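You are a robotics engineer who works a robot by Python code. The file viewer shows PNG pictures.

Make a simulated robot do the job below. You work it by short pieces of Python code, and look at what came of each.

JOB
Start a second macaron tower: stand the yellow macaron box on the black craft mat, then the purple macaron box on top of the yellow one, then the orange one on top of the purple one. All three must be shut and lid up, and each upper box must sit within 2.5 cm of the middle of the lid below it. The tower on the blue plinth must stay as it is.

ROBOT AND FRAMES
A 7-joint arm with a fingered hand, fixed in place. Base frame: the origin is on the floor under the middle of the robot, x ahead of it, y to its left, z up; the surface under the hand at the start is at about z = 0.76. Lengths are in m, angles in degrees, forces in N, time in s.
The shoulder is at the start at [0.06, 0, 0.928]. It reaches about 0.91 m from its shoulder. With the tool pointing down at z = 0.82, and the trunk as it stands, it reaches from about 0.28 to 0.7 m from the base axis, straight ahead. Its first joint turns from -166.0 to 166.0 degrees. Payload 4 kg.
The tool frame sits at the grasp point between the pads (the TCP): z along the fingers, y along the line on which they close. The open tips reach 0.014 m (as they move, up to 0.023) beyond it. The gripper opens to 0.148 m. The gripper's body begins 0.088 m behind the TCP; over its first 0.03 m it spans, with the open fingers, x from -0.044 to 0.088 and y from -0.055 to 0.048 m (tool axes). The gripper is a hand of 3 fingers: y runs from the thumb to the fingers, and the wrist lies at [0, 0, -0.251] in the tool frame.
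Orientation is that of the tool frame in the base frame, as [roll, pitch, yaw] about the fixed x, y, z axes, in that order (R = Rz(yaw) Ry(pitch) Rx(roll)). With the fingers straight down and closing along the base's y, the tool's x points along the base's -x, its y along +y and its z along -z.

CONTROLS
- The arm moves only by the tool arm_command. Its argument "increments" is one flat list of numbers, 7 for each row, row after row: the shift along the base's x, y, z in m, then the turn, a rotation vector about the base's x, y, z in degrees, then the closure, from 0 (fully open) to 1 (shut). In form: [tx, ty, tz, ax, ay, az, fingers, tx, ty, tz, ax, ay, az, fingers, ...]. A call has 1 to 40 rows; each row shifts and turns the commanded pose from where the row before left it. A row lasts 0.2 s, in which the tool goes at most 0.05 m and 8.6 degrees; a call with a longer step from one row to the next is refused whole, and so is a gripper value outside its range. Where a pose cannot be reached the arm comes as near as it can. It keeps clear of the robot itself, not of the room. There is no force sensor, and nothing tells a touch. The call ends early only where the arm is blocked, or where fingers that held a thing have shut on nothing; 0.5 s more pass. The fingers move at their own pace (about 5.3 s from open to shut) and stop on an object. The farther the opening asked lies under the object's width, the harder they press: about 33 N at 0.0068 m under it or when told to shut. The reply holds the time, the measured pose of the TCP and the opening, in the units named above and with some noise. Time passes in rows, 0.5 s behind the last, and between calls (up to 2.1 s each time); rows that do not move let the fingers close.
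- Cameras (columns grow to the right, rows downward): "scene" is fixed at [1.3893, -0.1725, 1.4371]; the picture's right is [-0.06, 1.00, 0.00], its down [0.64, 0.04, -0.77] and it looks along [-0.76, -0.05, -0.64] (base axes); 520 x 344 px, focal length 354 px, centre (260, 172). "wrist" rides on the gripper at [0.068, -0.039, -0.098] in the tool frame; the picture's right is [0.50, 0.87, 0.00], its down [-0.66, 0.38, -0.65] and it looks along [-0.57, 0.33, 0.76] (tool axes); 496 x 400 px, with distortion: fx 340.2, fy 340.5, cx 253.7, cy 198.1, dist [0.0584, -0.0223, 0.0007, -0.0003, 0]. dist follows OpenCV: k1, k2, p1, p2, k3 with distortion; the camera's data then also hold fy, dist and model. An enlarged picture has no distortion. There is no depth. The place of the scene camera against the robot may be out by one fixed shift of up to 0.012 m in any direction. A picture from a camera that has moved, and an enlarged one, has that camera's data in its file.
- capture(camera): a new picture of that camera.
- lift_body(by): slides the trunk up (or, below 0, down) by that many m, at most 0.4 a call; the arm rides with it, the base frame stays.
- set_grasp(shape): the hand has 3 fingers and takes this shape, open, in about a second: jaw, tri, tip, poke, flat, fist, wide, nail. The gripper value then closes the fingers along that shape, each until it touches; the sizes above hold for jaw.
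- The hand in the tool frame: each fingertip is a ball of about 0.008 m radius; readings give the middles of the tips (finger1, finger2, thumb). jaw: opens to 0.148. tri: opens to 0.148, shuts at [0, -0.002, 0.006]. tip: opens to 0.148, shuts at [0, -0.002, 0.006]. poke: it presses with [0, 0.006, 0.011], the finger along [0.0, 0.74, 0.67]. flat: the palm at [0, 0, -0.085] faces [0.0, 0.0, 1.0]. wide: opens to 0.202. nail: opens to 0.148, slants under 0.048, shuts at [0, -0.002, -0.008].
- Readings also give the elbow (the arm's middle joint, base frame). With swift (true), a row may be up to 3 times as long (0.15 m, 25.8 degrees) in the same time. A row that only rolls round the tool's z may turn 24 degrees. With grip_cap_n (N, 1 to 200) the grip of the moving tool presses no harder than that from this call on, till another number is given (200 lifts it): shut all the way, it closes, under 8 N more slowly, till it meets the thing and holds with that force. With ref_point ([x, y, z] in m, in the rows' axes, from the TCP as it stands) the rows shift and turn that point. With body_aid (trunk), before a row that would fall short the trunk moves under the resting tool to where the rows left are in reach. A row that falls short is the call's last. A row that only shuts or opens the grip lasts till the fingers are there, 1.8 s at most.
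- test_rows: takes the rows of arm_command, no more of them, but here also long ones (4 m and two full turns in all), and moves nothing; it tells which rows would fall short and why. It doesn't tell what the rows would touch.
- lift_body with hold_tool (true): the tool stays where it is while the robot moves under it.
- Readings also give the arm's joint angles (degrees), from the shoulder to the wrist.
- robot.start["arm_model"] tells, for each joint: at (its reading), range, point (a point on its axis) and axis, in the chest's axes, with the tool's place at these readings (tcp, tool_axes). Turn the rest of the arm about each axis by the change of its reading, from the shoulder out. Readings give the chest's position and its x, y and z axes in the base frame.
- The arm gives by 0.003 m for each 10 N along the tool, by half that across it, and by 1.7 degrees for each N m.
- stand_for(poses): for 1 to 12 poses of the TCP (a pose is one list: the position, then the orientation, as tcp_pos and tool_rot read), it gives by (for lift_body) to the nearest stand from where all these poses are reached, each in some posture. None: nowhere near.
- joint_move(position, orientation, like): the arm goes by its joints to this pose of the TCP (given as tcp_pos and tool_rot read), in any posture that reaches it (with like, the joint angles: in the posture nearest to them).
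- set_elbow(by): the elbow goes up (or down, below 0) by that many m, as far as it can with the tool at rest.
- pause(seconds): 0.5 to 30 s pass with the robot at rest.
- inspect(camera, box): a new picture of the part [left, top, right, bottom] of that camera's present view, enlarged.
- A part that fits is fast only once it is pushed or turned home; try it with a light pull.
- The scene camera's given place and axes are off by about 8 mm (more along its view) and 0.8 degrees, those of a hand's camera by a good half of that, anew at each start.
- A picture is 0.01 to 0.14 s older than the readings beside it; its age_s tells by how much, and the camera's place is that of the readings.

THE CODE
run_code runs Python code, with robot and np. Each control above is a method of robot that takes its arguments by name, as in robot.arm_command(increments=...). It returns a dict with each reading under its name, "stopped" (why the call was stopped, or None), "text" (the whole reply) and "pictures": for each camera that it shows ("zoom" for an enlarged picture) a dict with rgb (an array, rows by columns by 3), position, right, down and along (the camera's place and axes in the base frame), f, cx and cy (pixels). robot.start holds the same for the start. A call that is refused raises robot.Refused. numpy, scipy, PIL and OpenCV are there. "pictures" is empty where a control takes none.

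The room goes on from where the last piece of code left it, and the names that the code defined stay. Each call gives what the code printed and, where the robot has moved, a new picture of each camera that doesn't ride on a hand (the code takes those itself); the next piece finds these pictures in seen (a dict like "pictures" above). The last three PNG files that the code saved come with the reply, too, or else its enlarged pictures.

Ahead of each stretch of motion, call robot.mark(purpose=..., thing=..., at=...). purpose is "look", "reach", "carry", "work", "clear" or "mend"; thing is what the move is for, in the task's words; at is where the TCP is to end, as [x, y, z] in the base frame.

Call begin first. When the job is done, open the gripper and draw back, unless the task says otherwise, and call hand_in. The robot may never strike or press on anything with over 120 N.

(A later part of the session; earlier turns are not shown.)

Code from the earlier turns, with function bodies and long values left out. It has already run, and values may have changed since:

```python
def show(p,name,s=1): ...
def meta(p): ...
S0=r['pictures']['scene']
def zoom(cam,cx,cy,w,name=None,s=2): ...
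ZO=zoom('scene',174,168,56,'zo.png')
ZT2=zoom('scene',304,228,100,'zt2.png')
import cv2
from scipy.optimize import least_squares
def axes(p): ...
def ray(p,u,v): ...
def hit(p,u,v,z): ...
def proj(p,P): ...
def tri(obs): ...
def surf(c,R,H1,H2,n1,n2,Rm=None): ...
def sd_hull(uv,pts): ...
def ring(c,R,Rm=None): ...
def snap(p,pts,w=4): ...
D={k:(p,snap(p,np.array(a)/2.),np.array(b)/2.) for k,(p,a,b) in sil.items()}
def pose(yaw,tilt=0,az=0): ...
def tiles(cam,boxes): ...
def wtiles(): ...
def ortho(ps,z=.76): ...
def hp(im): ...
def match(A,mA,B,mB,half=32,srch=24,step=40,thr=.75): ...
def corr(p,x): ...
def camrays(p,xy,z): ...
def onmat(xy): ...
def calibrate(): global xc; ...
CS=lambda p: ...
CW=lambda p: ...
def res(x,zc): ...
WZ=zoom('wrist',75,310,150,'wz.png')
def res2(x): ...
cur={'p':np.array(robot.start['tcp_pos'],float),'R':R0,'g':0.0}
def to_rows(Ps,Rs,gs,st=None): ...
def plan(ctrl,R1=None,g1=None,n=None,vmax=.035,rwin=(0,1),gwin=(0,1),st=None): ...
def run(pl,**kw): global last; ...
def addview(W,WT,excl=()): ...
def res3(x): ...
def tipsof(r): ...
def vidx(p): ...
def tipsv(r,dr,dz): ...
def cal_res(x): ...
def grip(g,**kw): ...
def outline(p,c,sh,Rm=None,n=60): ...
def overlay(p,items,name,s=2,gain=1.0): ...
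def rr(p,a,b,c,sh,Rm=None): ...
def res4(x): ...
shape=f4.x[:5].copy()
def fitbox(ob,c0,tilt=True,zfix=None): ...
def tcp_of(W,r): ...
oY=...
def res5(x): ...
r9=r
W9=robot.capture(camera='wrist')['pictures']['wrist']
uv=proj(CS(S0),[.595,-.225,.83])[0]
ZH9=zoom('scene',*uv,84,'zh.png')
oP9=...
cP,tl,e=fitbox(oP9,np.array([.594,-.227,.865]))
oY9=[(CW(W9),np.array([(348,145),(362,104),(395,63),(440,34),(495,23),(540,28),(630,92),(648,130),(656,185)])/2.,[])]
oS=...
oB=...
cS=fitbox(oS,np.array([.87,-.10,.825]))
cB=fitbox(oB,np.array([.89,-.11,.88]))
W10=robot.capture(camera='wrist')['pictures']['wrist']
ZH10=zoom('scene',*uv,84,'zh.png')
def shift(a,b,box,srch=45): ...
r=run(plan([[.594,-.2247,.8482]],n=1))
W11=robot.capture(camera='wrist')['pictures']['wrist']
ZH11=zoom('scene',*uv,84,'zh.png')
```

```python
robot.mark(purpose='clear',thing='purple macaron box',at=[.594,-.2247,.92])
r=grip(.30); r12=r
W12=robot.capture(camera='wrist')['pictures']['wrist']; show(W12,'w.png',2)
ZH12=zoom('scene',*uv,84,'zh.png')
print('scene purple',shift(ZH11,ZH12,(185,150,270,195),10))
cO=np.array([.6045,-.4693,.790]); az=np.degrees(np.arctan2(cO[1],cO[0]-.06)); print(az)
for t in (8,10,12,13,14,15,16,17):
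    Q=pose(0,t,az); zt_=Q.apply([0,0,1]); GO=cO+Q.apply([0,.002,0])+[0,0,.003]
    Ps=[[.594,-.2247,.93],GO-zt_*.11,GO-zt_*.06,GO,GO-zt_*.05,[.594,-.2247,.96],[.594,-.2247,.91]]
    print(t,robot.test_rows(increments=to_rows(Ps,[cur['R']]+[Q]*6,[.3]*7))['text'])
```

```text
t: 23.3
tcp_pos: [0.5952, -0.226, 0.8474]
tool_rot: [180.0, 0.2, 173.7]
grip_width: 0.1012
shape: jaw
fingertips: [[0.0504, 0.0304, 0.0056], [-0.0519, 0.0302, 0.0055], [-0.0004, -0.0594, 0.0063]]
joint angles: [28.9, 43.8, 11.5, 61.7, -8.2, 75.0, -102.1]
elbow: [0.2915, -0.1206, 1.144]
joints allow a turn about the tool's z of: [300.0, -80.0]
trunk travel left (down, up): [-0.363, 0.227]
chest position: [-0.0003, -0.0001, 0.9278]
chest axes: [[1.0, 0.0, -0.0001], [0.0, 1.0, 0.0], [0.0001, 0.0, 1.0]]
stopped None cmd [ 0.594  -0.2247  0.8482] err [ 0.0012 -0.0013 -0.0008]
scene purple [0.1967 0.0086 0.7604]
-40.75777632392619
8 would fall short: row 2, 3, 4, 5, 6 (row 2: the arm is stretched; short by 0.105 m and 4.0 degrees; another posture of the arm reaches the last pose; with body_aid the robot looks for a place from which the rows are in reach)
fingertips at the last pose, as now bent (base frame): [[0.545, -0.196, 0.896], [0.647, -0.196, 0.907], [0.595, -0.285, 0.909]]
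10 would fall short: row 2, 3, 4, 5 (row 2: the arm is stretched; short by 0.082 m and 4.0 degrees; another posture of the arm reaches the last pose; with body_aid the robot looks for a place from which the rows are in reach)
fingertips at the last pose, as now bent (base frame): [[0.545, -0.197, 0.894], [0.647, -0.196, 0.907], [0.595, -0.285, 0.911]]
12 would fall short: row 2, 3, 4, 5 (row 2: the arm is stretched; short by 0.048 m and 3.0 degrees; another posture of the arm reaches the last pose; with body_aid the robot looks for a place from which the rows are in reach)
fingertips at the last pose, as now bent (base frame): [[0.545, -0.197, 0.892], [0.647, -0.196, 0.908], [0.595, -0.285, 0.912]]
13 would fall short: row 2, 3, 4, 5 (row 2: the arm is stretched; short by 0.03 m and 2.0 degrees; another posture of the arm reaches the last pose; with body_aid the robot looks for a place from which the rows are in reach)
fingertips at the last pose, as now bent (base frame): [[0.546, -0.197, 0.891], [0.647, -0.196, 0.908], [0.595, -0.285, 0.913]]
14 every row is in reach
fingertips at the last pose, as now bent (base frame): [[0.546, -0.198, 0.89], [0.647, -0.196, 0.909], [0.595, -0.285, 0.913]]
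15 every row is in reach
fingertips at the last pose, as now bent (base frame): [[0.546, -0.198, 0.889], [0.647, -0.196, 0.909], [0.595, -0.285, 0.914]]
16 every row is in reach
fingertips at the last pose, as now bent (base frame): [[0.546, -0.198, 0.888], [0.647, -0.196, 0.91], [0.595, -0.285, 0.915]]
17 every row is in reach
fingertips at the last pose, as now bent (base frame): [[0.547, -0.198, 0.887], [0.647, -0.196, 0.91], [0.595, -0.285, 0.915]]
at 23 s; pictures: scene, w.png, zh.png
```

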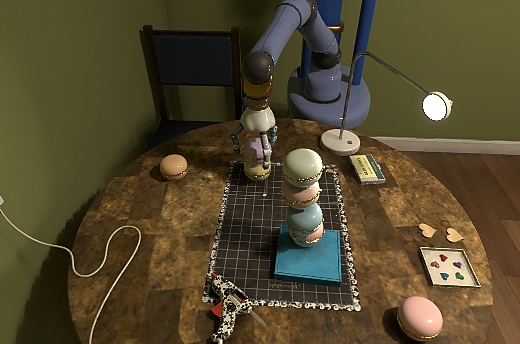

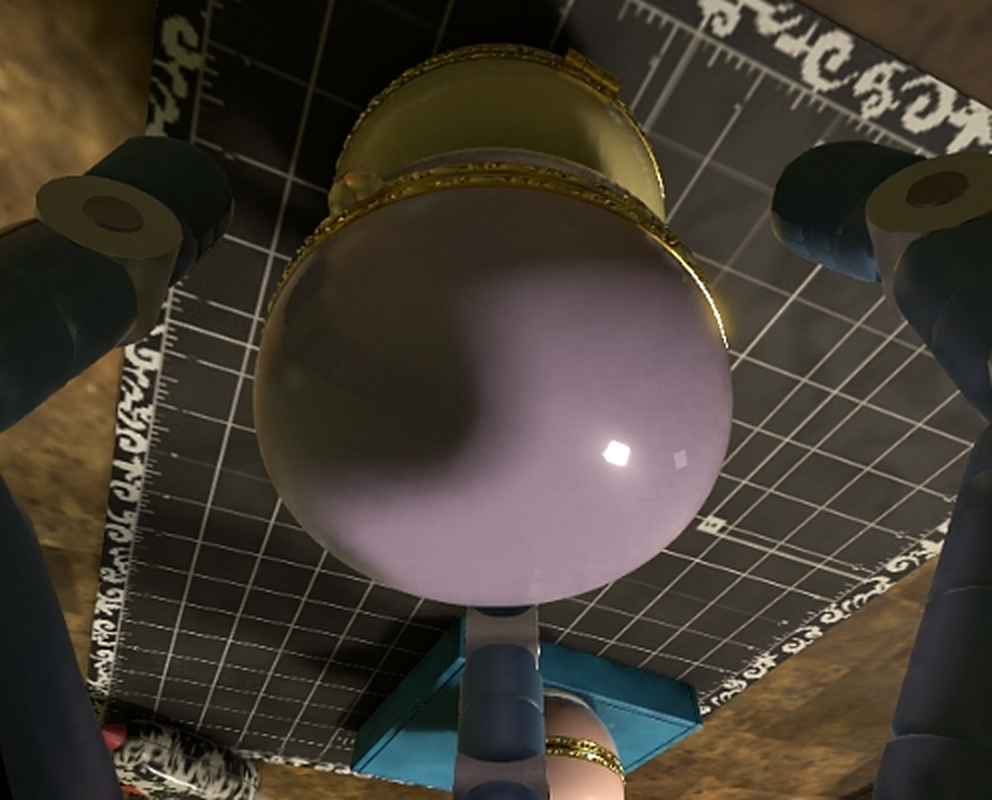

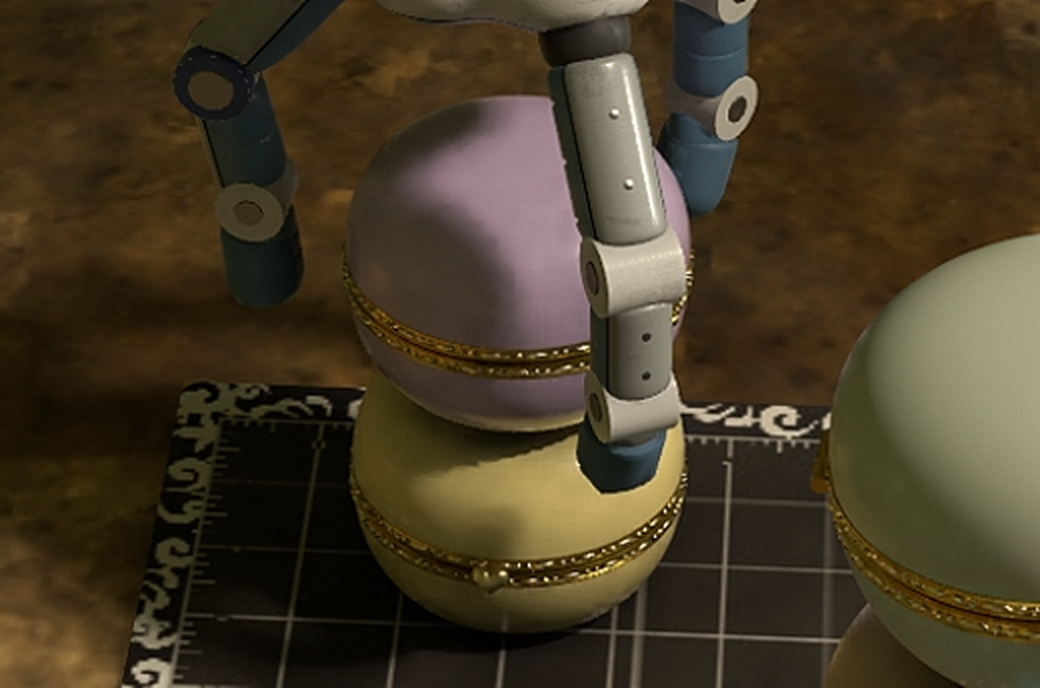

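```python
robot.mark(purpose='clear',thing='purple macaron box',at=[.594,-.2247,.938])
r=robot.lift_body(by=.09); print(r['text']); r13=r
cur['p']=cur['p']+[0,0,r['chest position'][2]-r12['chest position'][2]]; print(cur['p'])
W13=robot.capture(camera='wrist')['pictures']['wrist']; show(W13,'w.png',2)
ZH13=zoom('scene',*uv,84,'zh.png')
for t in (10,11,12,13,14,15):
    Q=pose(-64,t,az); zt_=Q.apply([0,0,1]); GO=cO+Q.apply([0,.002,0])
    Ps=[GO-zt_*.11,GO-zt_*.06,GO,GO-zt_*.05,[.594,-.2247,.96],[.594,-.2247,.91]]
    w=GO-zt_*.251-(np.array(r['chest position'])+[.06,0,0])
    print(t,np.linalg.norm(w),robot.test_rows(increments=to_rows(Ps,[Q]*6,[.3]*6))['text'].split('\n')[0])
```

```text
t: 25.0
tcp_pos: [0.5956, -0.2265, 0.9366]
tool_rot: [180.0, 0.2, 173.7]
grip_width: 0.1013
shape: jaw
fingertips: [[0.0504, 0.0304, 0.0056], [-0.0519, 0.0302, 0.0055], [-0.0004, -0.0594, 0.0063]]
joint angles: [29.5, 44.0, 12.8, 61.6, -9.2, 75.2, -101.5]
elbow: [0.291, -0.1226, 1.2355]
trunk travel left (down, up): [-0.453, 0.137]
chest position: [-0.0011, -0.0005, 1.0181]
chest axes: [[1.0, 0.0, -0.0001], [0.0, 1.0, 0.0], [0.0001, 0.0, 1.0]]
[ 0.594  -0.2247  0.9385]
10 0.67681207129749 would fall short: row 1, 2, 3, 4 (row 1: the arm is stretched; short by 0.012 m and 3.0 degrees; another posture of the arm reaches the last pose; with body_aid the robot looks for a place from which the rows are in reach)
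11 0.6724820109331437 would fall short: row 3 (row 3: the arm is stretched; short by 0.04 m and 0.0 degrees; another posture of the arm reaches the last pose; with body_aid the robot looks for a place from which the rows are in reach)
12 0.6681649788478101 would fall short: row 3 (row 3: the arm is stretched; short by 0.011 m and 0.0 degrees; another posture of the arm reaches the last pose; with body_aid the robot looks for a place from which the rows are in reach)
13 0.6638625570160954 every row is in reach
14 0.659576354698691 every row is in reach
15 0.6553080085534914 every row is in reach
at 25 s; pictures: scene, w.png, zh.png
```

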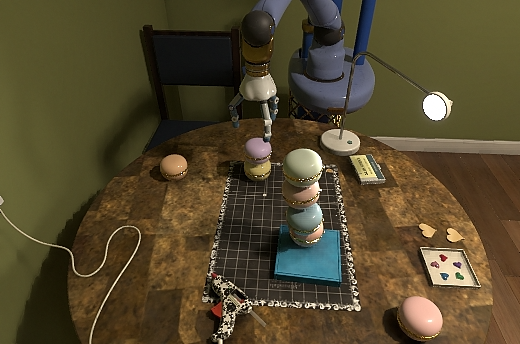

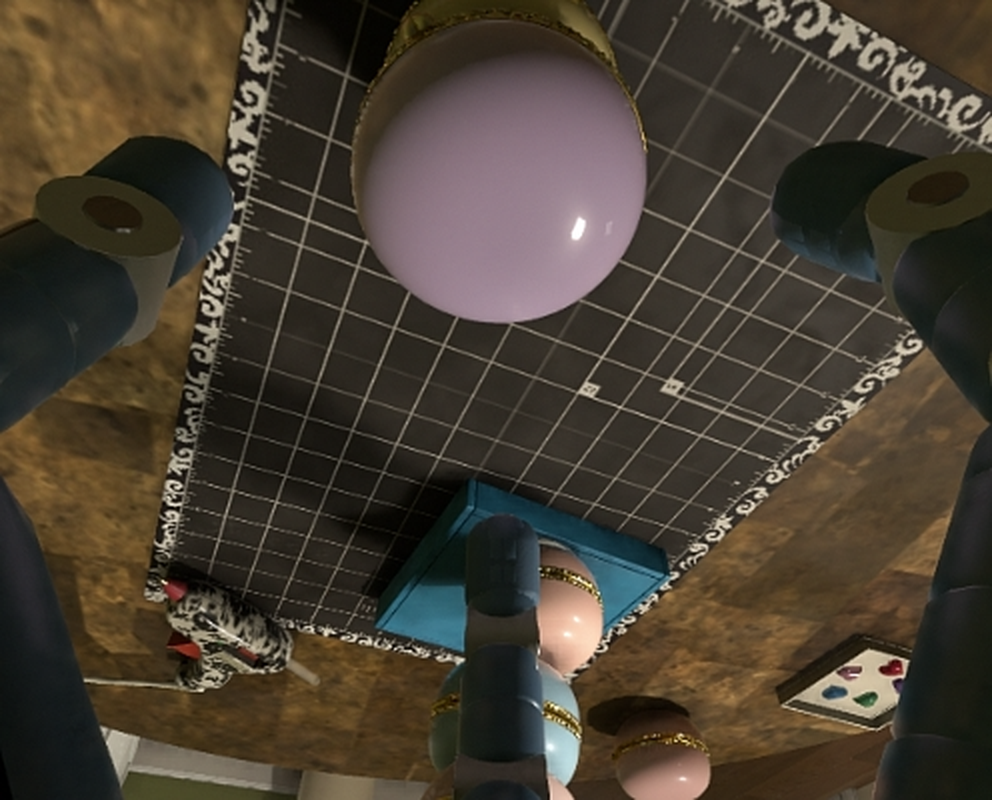

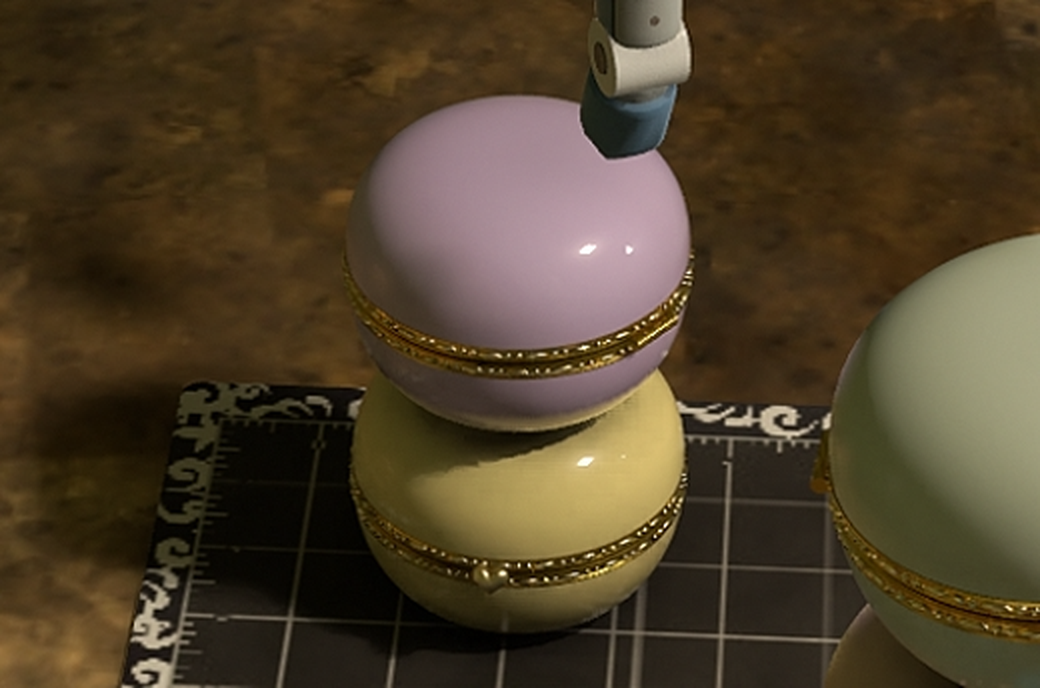

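```python
Q=pose(-64,15,az); zt_=Q.apply([0,0,1]); GO=cO+Q.apply([0,.002,0])
pl=plan([[.585,-.32,.945],GO-zt_*.14,GO-zt_*.06],Q,.29,n=13,rwin=(0,.95))
sh_=np.array(r['chest position'])+[.06,0,0]
print([round(float(np.linalg.norm(P-R.apply([0,0,.251])-sh_)),3) for P,R in zip(*pl[:2])])
rows=np.array(to_rows(*pl)).reshape(-1,7); print(np.linalg.norm(rows[:,:3],axis=1).max(),np.linalg.norm(rows[:,3:6],axis=1).max())
tt=robot.test_rows(increments=to_rows(*pl))['text']; print(tt)
if tt.startswith('every'):
    robot.mark(purpose='reach',thing='orange macaron box',at=GO.tolist())
    r=run(pl); r14=r
    W14=robot.capture(camera='wrist')['pictures']['wrist']; show(W14,'w.png',2)
    ZH14=zoom('scene',176,152,100,'zh.png')
```

```text
[0.605, 0.606, 0.608, 0.611, 0.615, 0.622, 0.63, 0.637, 0.641, 0.643, 0.643, 0.643, 0.644]
0.03422389356676713 7.491590021769209
every row is in reach
fingertips at the last pose, as now bent (base frame): [[0.602, -0.402, 0.833], [0.644, -0.492, 0.857], [0.544, -0.486, 0.836]]
t: 28.0
tcp_pos: [0.5955, -0.457, 0.8468]
tool_rot: [174.2, 13.5, 115.4]
grip_width: 0.1035
shape: jaw
fingertips: [[0.0521, 0.03, 0.0057], [-0.0519, 0.0302, 0.0055], [0.0005, -0.0599, 0.0062]]
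joint angles: [40.8, 63.8, 0.9, 40.5, -1.1, 61.0, -66.2]
elbow: [0.3015, -0.2055, 1.1345]
joints allow a turn about the tool's z of: [250.0, -110.0]
trunk travel left (down, up): [-0.453, 0.137]
chest position: [-0.001, -0.0006, 1.0181]
chest axes: [[1.0, 0.0, -0.0002], [0.0, 1.0, 0.0001], [0.0002, -0.0001, 1.0]]
stopped None cmd [ 0.5945 -0.4583  0.8482] err [ 0.001   0.0013 -0.0014]
at 28 s; pictures: scene, w.png, zh.png
```

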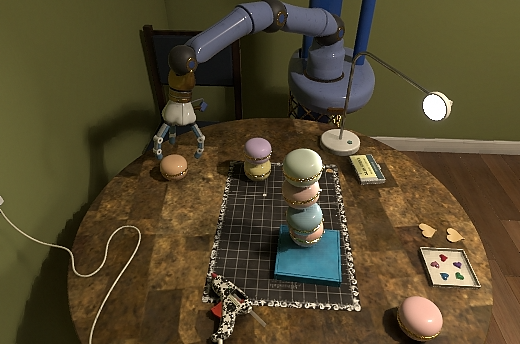

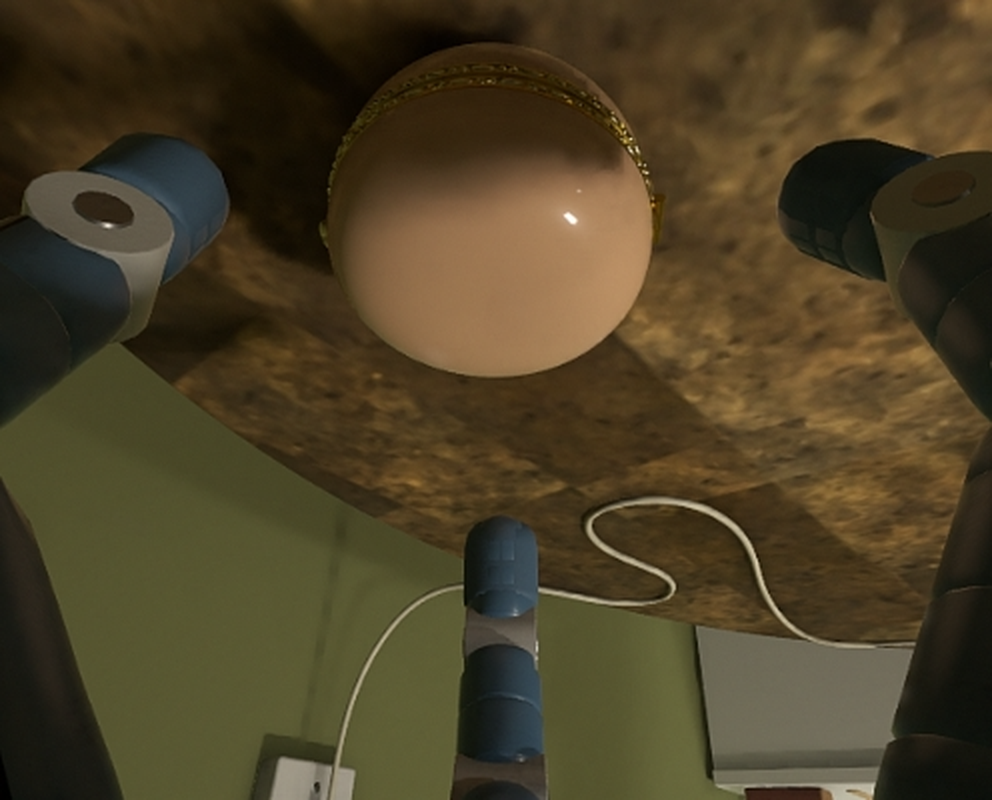

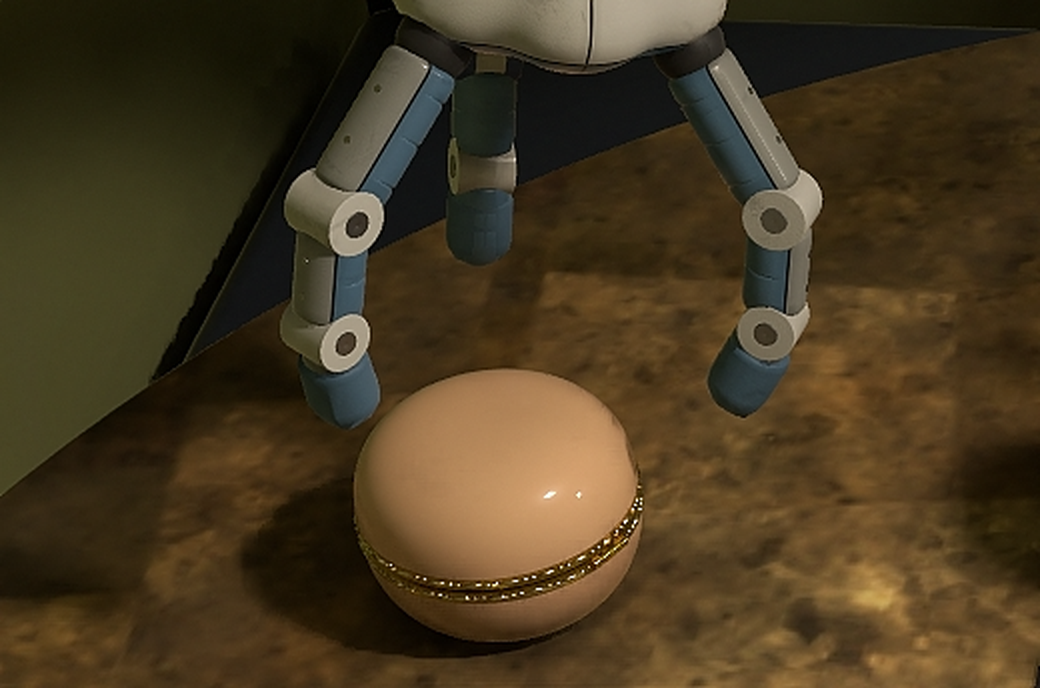

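```python
oO=[(CW(W14),snap(W14,np.array([(333,270),(365,325),(425,366),(490,377),(555,366),(612,330),(645,275),(490,42),(550,54),(590,78),(430,54),(395,77)])/2.,2),np.array([(380,108),(420,85),(460,76),(500,75),(540,83),(580,100),(610,122)])/2.)]
print('wrist',fitbox(oO,cO,False)); print('wrist z',fitbox(oO,cO,False,zfix=.790)); c_,_,_=fitbox(oO+[(CS(ZO),)+D['O'][1:]],cO,False); print('both',c_, tcp_of(W14,r14))
from scipy.spatial import cKDTree
kd=cKDTree(surf(np.zeros(3),*shape))
U3=np.array([[.866,.5,0],[-.866,.5,0],[0,-1,0]])
for dz in (0,-.002):
    def g(x):
        t=Q.apply(U3*x[2]+[0,-.002,.006])+[x[0],x[1],dz]; return (kd.query(t)[0]-.008)*1000
    s=least_squares(g,[.0001,.0001,.047],x_scale=.001); print(dz,s.x,Q.apply(U3*s.x[2]+[0,-.002,.006])[:,2]+dz,Q.apply(U3*.06+[0,-.002,.006])[:,2]+dz)
WC=zoom('wrist',170,118,80); overlay(WC,[],'wc.png',2,1.5)
WC=zoom('wrist',322,108,80); overlay(WC,[],'wc2.png',2,1.5)
```

```text
wrist (array([ 0.6052, -0.4718,  0.7896]), array([0.0015, 0.0018]), np.float64(0.28595356632331265))
wrist z (array([ 0.6049, -0.4717,  0.79  ]), array([0.0028, 0.0033]), np.float64(0.35882306612277676))
both [ 0.6051 -0.4696  0.7907] [ 0.5946 -0.4585  0.8459]
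0 [0.0018 0.001  0.0472] [-0.0133  0.0061 -0.0108] [-0.0153  0.0094 -0.0121]
-0.002 [0.0021 0.0007 0.047 ] [-0.0153  0.0041 -0.0128] [-0.0173  0.0074 -0.0141]
at 28 s; pictures: wc.png, wc2.png
```

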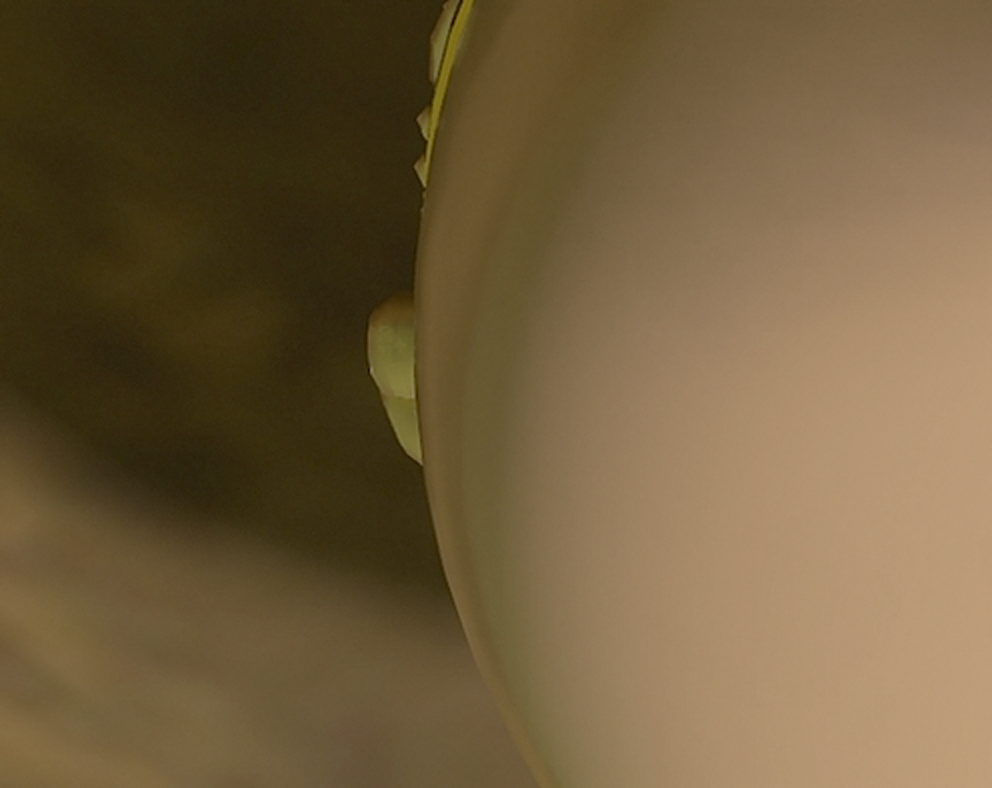

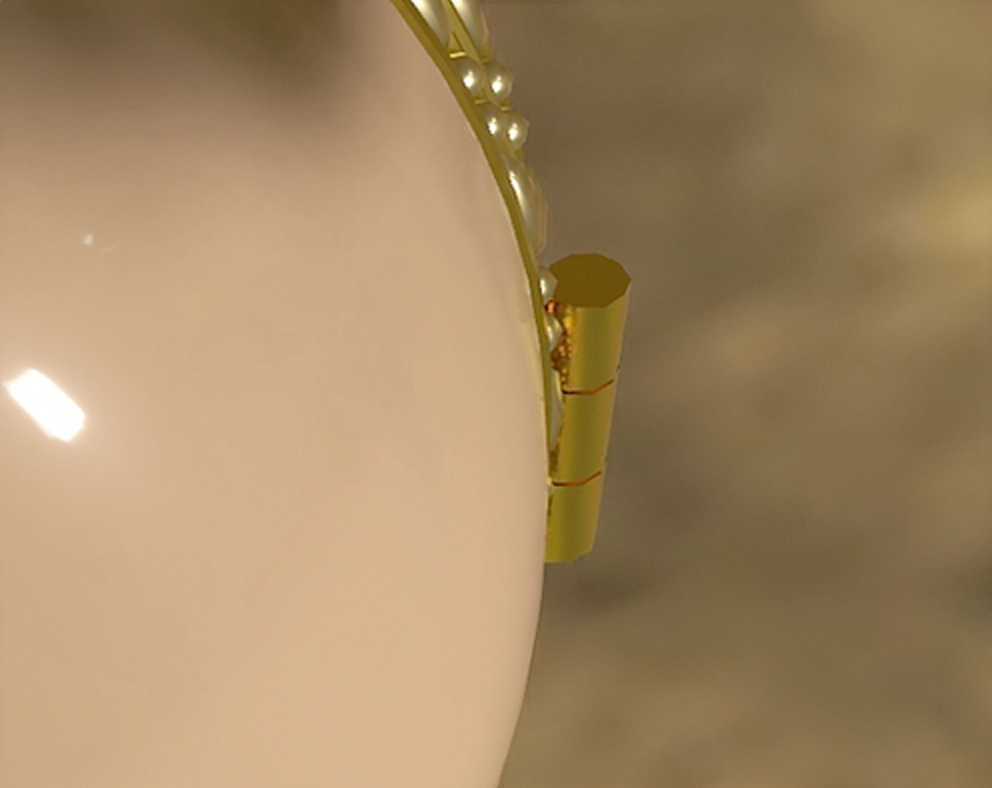

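```python
GO=np.array([.6066,-.4705,.7905])
pl=plan([GO-zt_*.03,GO],None,.33,n=6,gwin=(.5,1))
tt=robot.test_rows(increments=to_rows(*pl))['text']; print(tt)
if tt.startswith('every'):
    robot.mark(purpose='reach',thing='orange macaron box',at=GO.tolist())
    r=run(pl); r15=r
    W15=robot.capture(camera='wrist')['pictures']['wrist']; show(W15,'w.png',2)
    ZH15=zoom('scene',176,160,84,'zh.png'); print(tipsof(r))
```

```text
every row is in reach
fingertips at the last pose, as now bent (base frame): [[0.613, -0.413, 0.775], [0.656, -0.504, 0.8], [0.555, -0.499, 0.778]]
t: 29.6
tcp_pos: [0.6066, -0.4714, 0.7906]
tool_rot: [174.2, 13.5, 115.4]
grip_width: 0.0981
shape: jaw
fingertips: [[0.0499, 0.0291, 0.0062], [-0.0498, 0.0284, 0.0058], [0.0011, -0.0576, 0.0063]]
joint angles: [40.9, 75.2, 0.9, 27.7, -1.2, 62.4, -66.4]
elbow: [0.3133, -0.2203, 1.0696]
joints allow a turn about the tool's z of: [250.0, -110.0]
trunk travel left (down, up): [-0.453, 0.137]
chest position: [-0.0011, -0.0006, 1.0181]
chest axes: [[1.0, 0.0, -0.0001], [0.0, 1.0, 0.0001], [0.0001, -0.0001, 1.0]]
stopped None cmd [ 0.6066 -0.4705  0.7905] err [ 0.     -0.0009  0.0001]
[[ 0.6128 -0.4156  0.7758]
 [ 0.6537 -0.5034  0.7994]
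 [ 0.5562 -0.4973  0.7786]]
at 30 s; pictures: scene, w.png, zh.png
```

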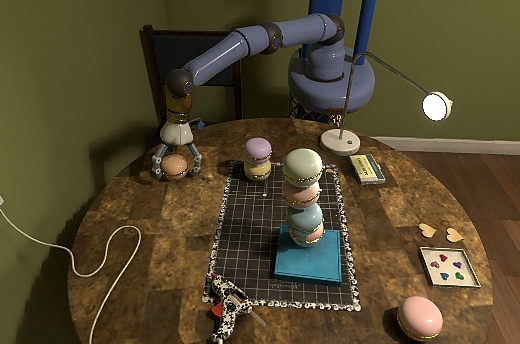

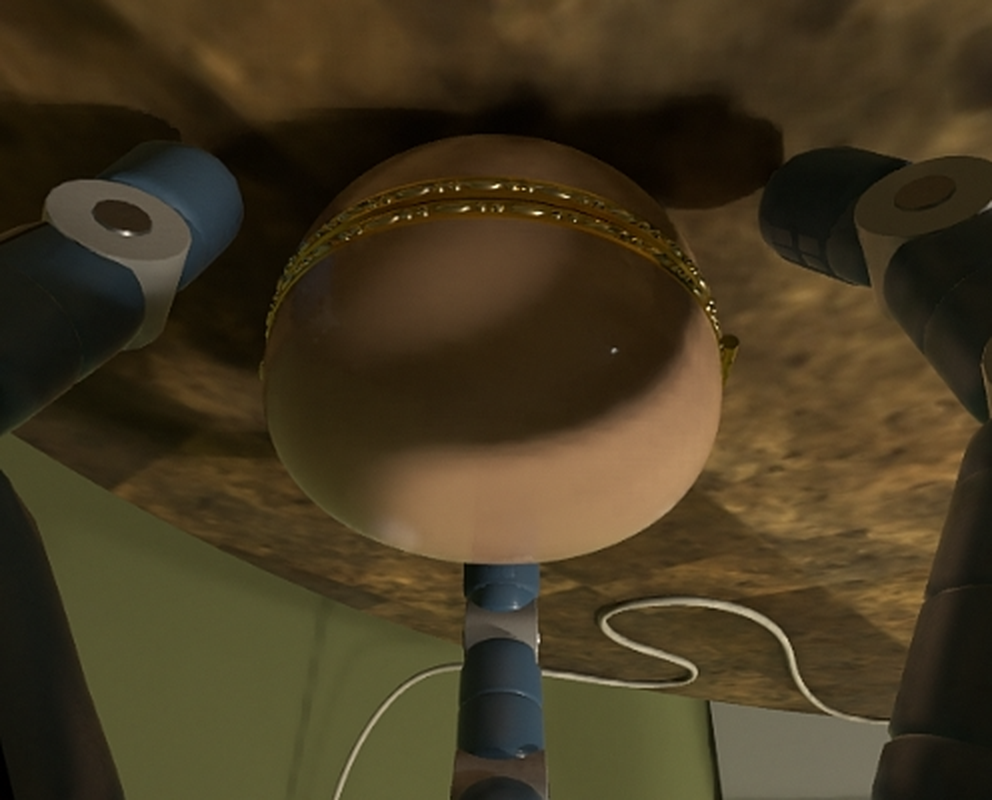

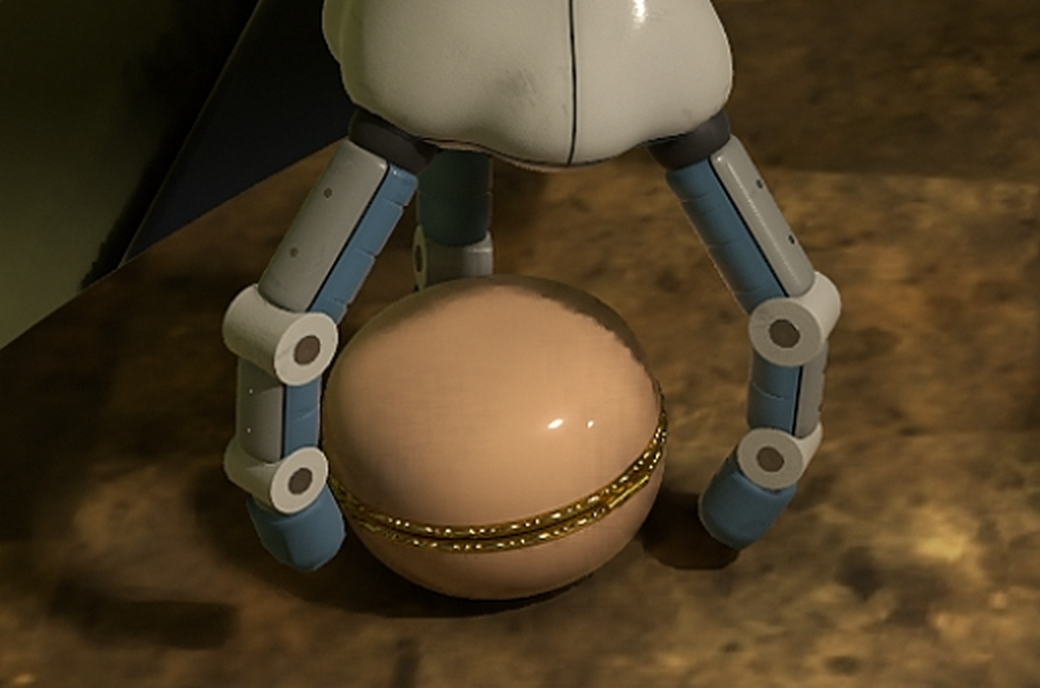

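```python
r=grip(1.0,grip_cap_n=12); r16=r
W16=robot.capture(camera='wrist')['pictures']['wrist']; show(W16,'w.png',2)
ZH16=zoom('scene',176,160,84,'zh.png'); print(tipsof(r))
```

```text
t: 31.4
tcp_pos: [0.6067, -0.4714, 0.7902]
tool_rot: [174.2, 13.5, 115.4]
grip_width: 0.0734
shape: jaw
fingertips: [[0.0378, 0.0204, 0.0054], [-0.0367, 0.0218, 0.0051], [0.0001, -0.0461, 0.0054]]
joint angles: [40.9, 75.2, 0.9, 27.8, -1.2, 62.4, -66.4]
elbow: [0.3133, -0.2203, 1.0696]
joints allow a turn about the tool's z of: [250.0, -110.0]
trunk travel left (down, up): [-0.453, 0.137]
chest position: [-0.001, -0.0006, 1.0181]
chest axes: [[1.0, 0.0, -0.0002], [0.0, 1.0, 0.0001], [0.0002, -0.0001, 1.0]]
stopped None cmd [ 0.6066 -0.4705  0.7905] err [ 0.0001 -0.0009 -0.0003]
[[ 0.6101 -0.43    0.7782]
 [ 0.6424 -0.4947  0.796 ]
 [ 0.5667 -0.4929  0.7804]]
at 31 s; pictures: scene, w.png, zh.png
```

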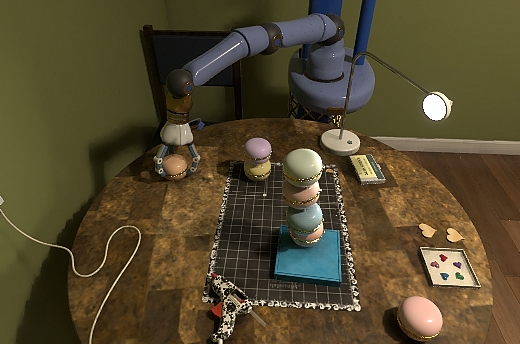

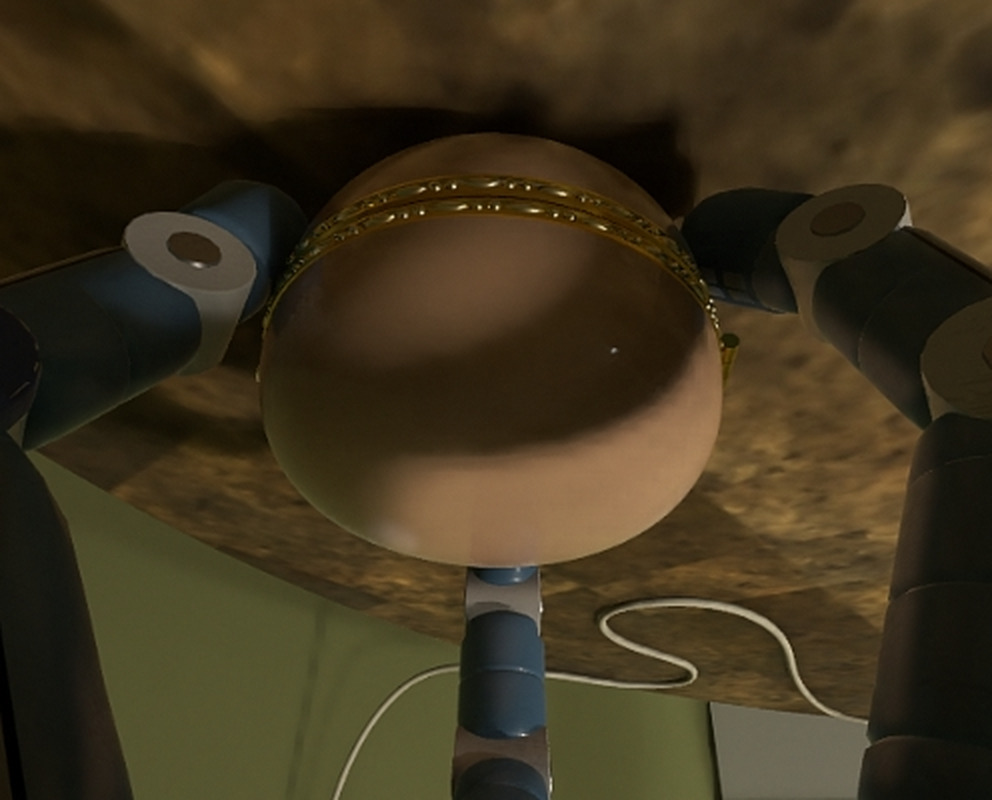

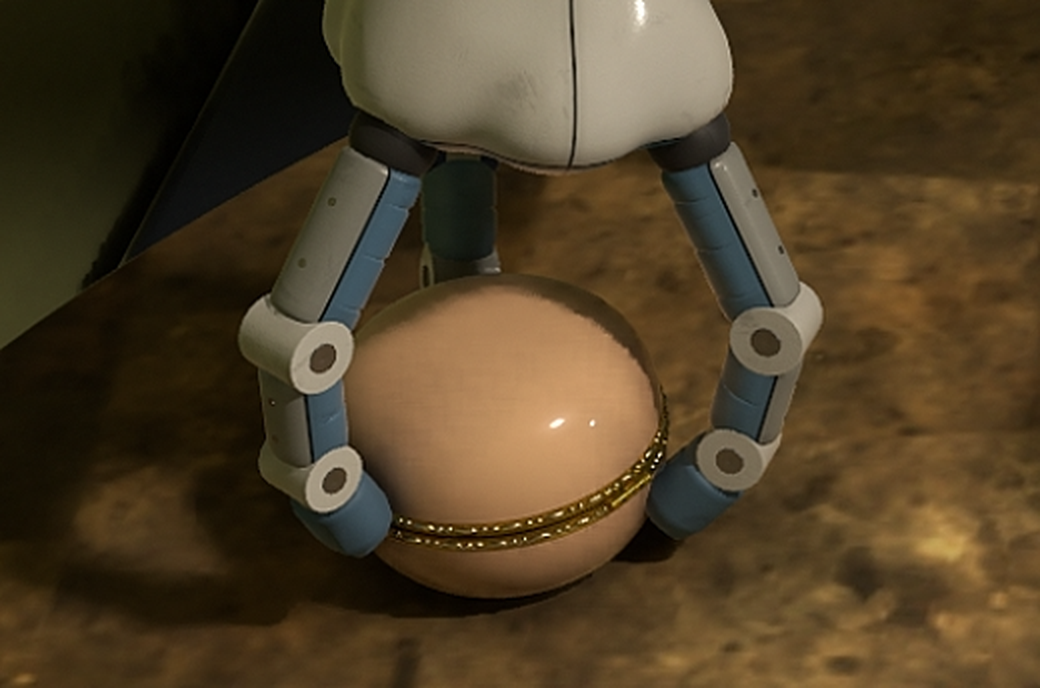

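```python
robot.mark(purpose='carry',thing='orange macaron box',at=[.596,-.226,.911])
r=run(plan([GO-zt_*.04],n=4)); r17=r
W17=robot.capture(camera='wrist')['pictures']['wrist']; show(W17,'w.png',2)
ZH17=zoom('scene',178,150,84,'zh.png')
print(shift(W16,W17,(200,82,300,115),15),shift(W16,W17,(352,160,375,190),10))
```

```text
t: 32.7
tcp_pos: [0.5986, -0.464, 0.8278]
tool_rot: [174.2, 13.5, 115.4]
grip_width: 0.0734
shape: jaw
fingertips: [[0.0382, 0.0215, 0.0057], [-0.0367, 0.0218, 0.0051], [0.0001, -0.0461, 0.0054]]
joint angles: [41.0, 67.3, 1.0, 36.9, -1.2, 61.1, -66.4]
elbow: [0.304, -0.2111, 1.1156]
joints allow a turn about the tool's z of: [250.0, -110.0]
trunk travel left (down, up): [-0.453, 0.137]
chest position: [-0.0009, -0.0007, 1.0181]
chest axes: [[1.0, 0.0, -0.0003], [0.0, 1.0, 0.0002], [0.0003, -0.0002, 1.0]]
stopped None cmd [ 0.5988 -0.4637  0.8291] err [-0.0002 -0.0003 -0.0013]
[-0.0303 -0.1572  0.9123] [-0.0306  0.0083  0.8373]
at 33 s; pictures: scene, w.png, zh.png
```

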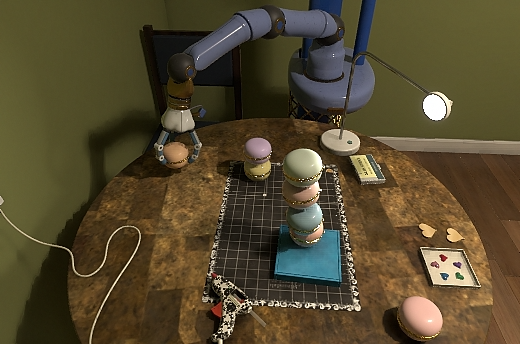

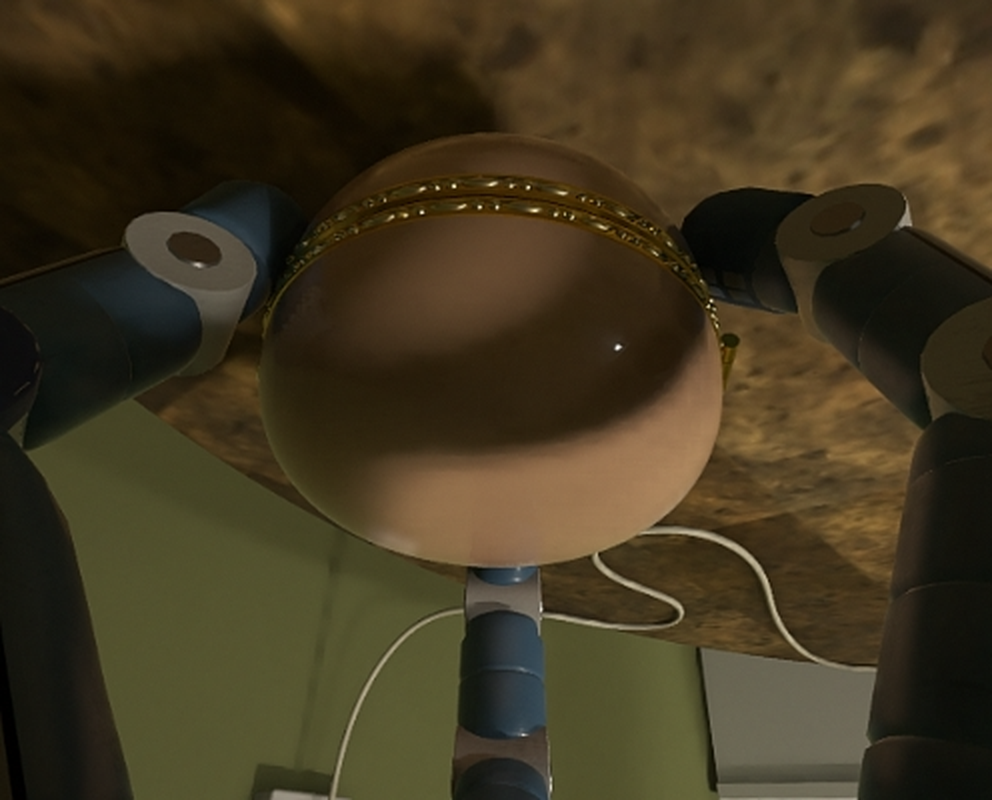

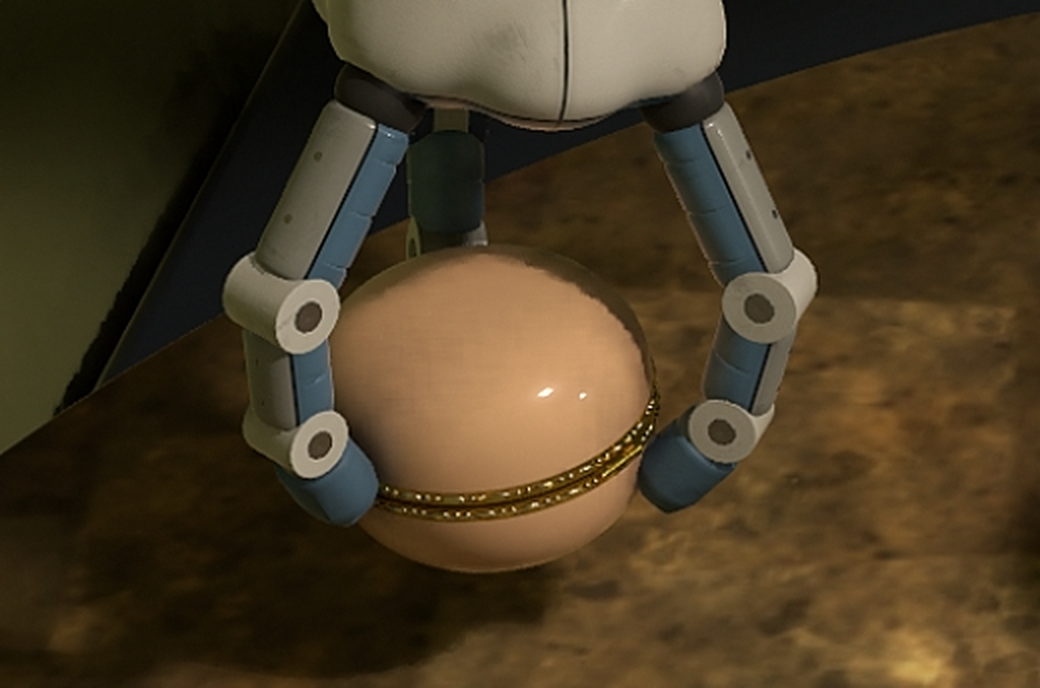

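```python
pl=plan([[.582,-.44,.95],[.596,-.226,.985],[.596,-.226,.925]],n=14)
print(np.array(pl[0]))
tt=robot.test_rows(increments=to_rows(*pl))['text']; print(tt)
if tt.startswith('every'):
    r=run(pl); r18=r
    W18=robot.capture(camera='wrist')['pictures']['wrist']; show(W18,'w.png',2)
    uv3=proj(CS(S0),[.595,-.225,.89])[0]; ZH18=zoom('scene',*uv3,88,'zh.png')
    print(shift(W16,W18,(200,82,300,115),15),shift(W16,W18,(352,160,375,190),10))
```

```text
[[ 0.5982 -0.4629  0.8333]
 [ 0.5966 -0.4601  0.8454]
 [ 0.5941 -0.4542  0.8645]
 [ 0.5912 -0.4438  0.889 ]
 [ 0.5886 -0.4264  0.9159]
 [ 0.5871 -0.4007  0.9405]
 [ 0.5873 -0.3676  0.9583]
 [ 0.5891 -0.3312  0.9678]
 [ 0.5914 -0.2957  0.9714]
 [ 0.5935 -0.2638  0.9689]
 [ 0.5951 -0.2397  0.958 ]
 [ 0.5958 -0.2285  0.9415]
 [ 0.596  -0.2261  0.9292]
 [ 0.596  -0.226   0.925 ]]
every row is in reach
fingertips at the last pose, as now bent (base frame): [[0.601, -0.185, 0.912], [0.632, -0.25, 0.931], [0.557, -0.248, 0.914]]
t: 35.9
tcp_pos: [0.598, -0.2258, 0.9241]
tool_rot: [174.2, 13.5, 115.4]
grip_width: 0.0733
shape: jaw
fingertips: [[0.0368, 0.0215, 0.0053], [-0.0367, 0.0218, 0.0051], [0.0001, -0.0461, 0.0054]]
joint angles: [20.3, 33.5, -0.5, 82.9, -6.3, 49.9, -43.3]
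elbow: [0.2626, -0.0753, 1.2803]
joints allow a turn about the tool's z of: [250.0, -160.0]
trunk travel left (down, up): [-0.453, 0.137]
chest position: [-0.0011, -0.0005, 1.0181]
chest axes: [[1.0, 0.0, -0.0001], [0.0, 1.0, 0.0], [0.0001, 0.0, 1.0]]
stopped None cmd [ 0.596 -0.226  0.925] err [ 0.002   0.0002 -0.0009]
[0.4312 0.1917 0.7711] [-0.302   0.457   0.7447]
at 36 s; pictures: scene, w.png, zh.png
```

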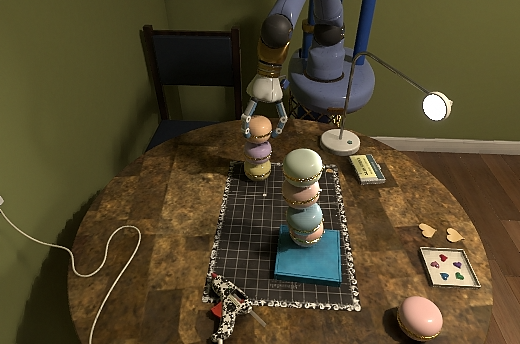

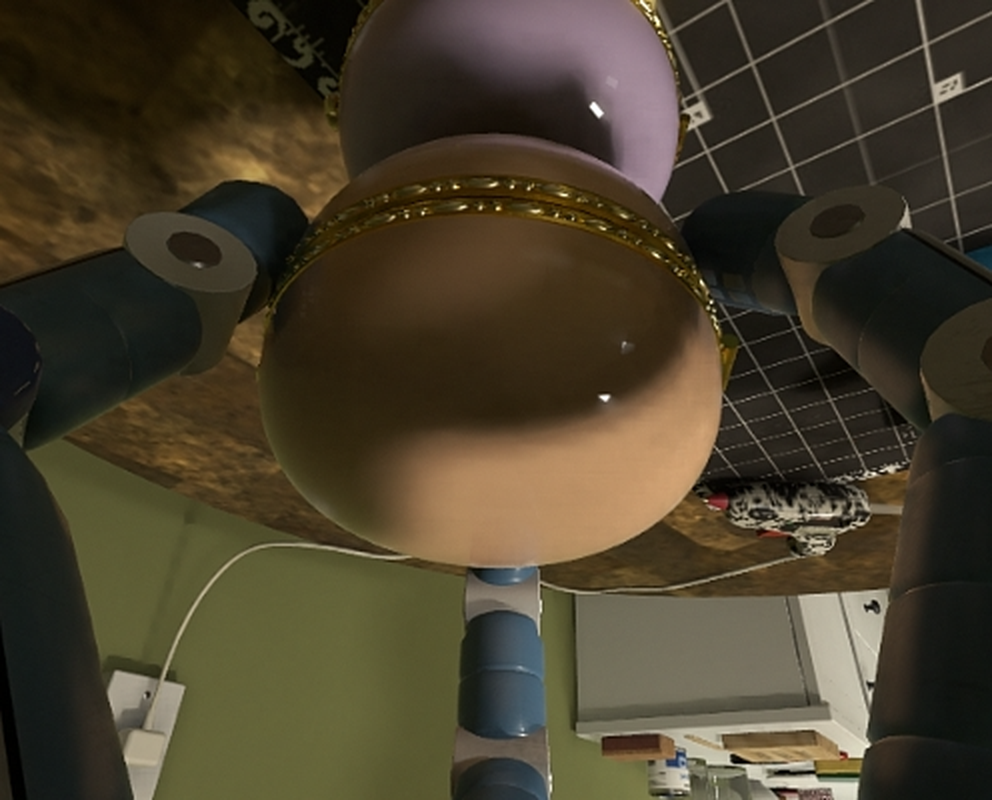

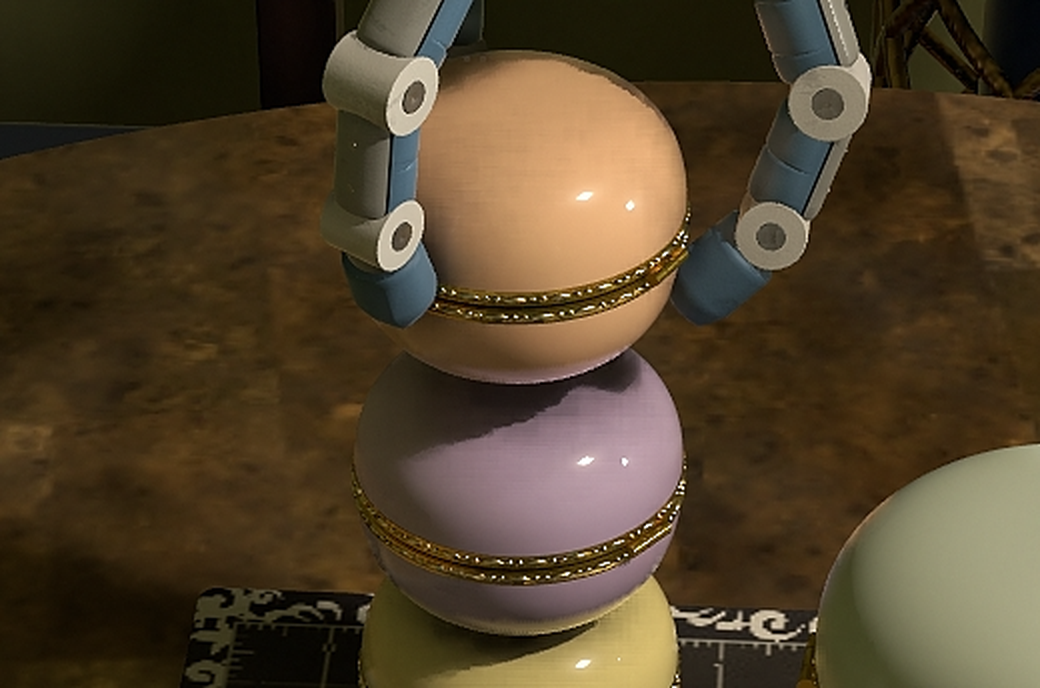

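```python
oO18=[(CW(W18),snap(W18,np.array([(261,395),(280,465),(330,521),(400,553),(440,562),(570,557),(640,527),(697,472),(721,405),(490,132),(430,142),(360,177),(560,143),(620,173)])/2.,2),np.array([(340,227),(400,204),(450,195),(500,195),(550,201),(600,216),(650,243)])/2.),
(CS(ZH18),snap(ZH18,np.array([(460,57),(520,50),(590,64),(650,105),(683,165),(655,325),(600,366),(515,384),(440,369),(400,344)])/2.,2),np.array([(450,302),(500,308),(550,305),(600,294),(635,280)])/2.)]
oP18=[(CW(W18),np.r_[snap(W18,np.array([(339,130),(347,172),(678,135),(668,185)])/2.,2),np.array([(345,60),(365,12),(674,62),(657,15)])/2.],[]),
(CS(ZH13),snap(ZH13,np.array([(349,215),(375,155),(435,111),(520,95),(690,225),(665,352),(610,410),(520,433),(430,411),(372,352)])/2.,3),np.array([(375,323),(420,350),(470,362),(520,365),(580,357),(630,340)])/2.)]
cO18=fitbox(oO18,np.array([.595,-.227,.925])); cP18=fitbox(oP18,np.array([.595,-.227,.852]),False); print(cO18,cP18,sep='\n')
print('wrist only',fitbox(oO18[:1],cO18[0]),fitbox(oP18[:1],cP18[0],False,zfix=.852),sep='\n')
print('scene only',fitbox(oO18[1:],cO18[0],zfix=.9245),fitbox(oP18[1:],cP18[0],zfix=.852),fitbox(oY[1:],np.array([.595,-.227,.792]),zfix=.792),sep='\n'); print(tcp_of(W18,r18),tcp_of(W16,r16))
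```

```text
(array([ 0.595 , -0.2271,  0.9262]), array([-0.2123, -0.3286]), np.float64(0.7019906152896647))
(array([ 0.5942, -0.2257,  0.8532]), array([ 0.0022, -0.0029]), np.float64(0.6280223953727629))
wrist only
(array([ 0.5948, -0.2271,  0.9264]), array([-0.1598, -0.1913]), np.float64(0.4862369733761045))
(array([ 0.595 , -0.2266,  0.852 ]), array([ 0.0001, -0.0002]), np.float64(0.3966759392178743))
scene only
(array([ 0.5928, -0.2264,  0.9245]), array([ 0.6154, -0.628 ]), np.float64(0.4883445350477866))
(array([ 0.5927, -0.2254,  0.852 ]), array([ 1.0348, -0.0714]), np.float64(0.36893968165296076))
(array([ 0.5927, -0.2256,  0.792 ]), array([ 1.6667, -0.1787]), np.float64(0.5311867527220053))
[ 0.5965 -0.2261  0.925 ] [ 0.608  -0.4703  0.7888]
at 36 s; pictures: none, as the robot has not moved
```

```python
r=run(plan([[.5958,-.2252,.9105]],n=4)); r19=r
W19=robot.capture(camera='wrist')['pictures']['wrist']
ZH19=zoom('scene',*uv3,88,'zh.png')
s=shift(ZH18,ZH19,(222,130,330,170)); print('in hand',shift(W18,W19,(200,82,300,115),15),'orange',s,'purple',shift(ZH18,ZH19,(200,265,320,298),8))
print('expected px for 13 mm',np.diff(proj(CS(ZH18),[[.632,-.226,.9255],[.632,-.226,.9125]]),axis=0))
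```

```text
t: 37.2
tcp_pos: [0.5964, -0.226, 0.9122]
tool_rot: [174.2, 13.6, 115.4]
grip_width: 0.0733
shape: jaw
fingertips: [[0.0368, 0.0224, 0.0053], [-0.0377, 0.0218, 0.0048], [0.0001, -0.0461, 0.0054]]
joint angles: [20.1, 34.2, -0.6, 84.1, -6.5, 47.9, -42.9]
elbow: [0.2668, -0.0764, 1.2741]
joints allow a turn about the tool's z of: [250.0, -160.0]
trunk travel left (down, up): [-0.453, 0.137]
chest position: [-0.0012, -0.0005, 1.0181]
chest axes: [[1.0, 0.0, 0.0001], [0.0, 1.0, 0.0], [-0.0001, 0.0, 1.0]]
stopped None cmd [ 0.5958 -0.2252  0.9105] err [ 0.0006 -0.0008  0.0017]
in hand [0.0376 1.2072 0.8227] orange [ 2.2857 22.2669  0.8484] purple [ 0.9525 -0.9462  0.8557]
expected px for 13 mm [[ 0.1882 24.5406]]
at 37 s; pictures: scene, zh.png
```

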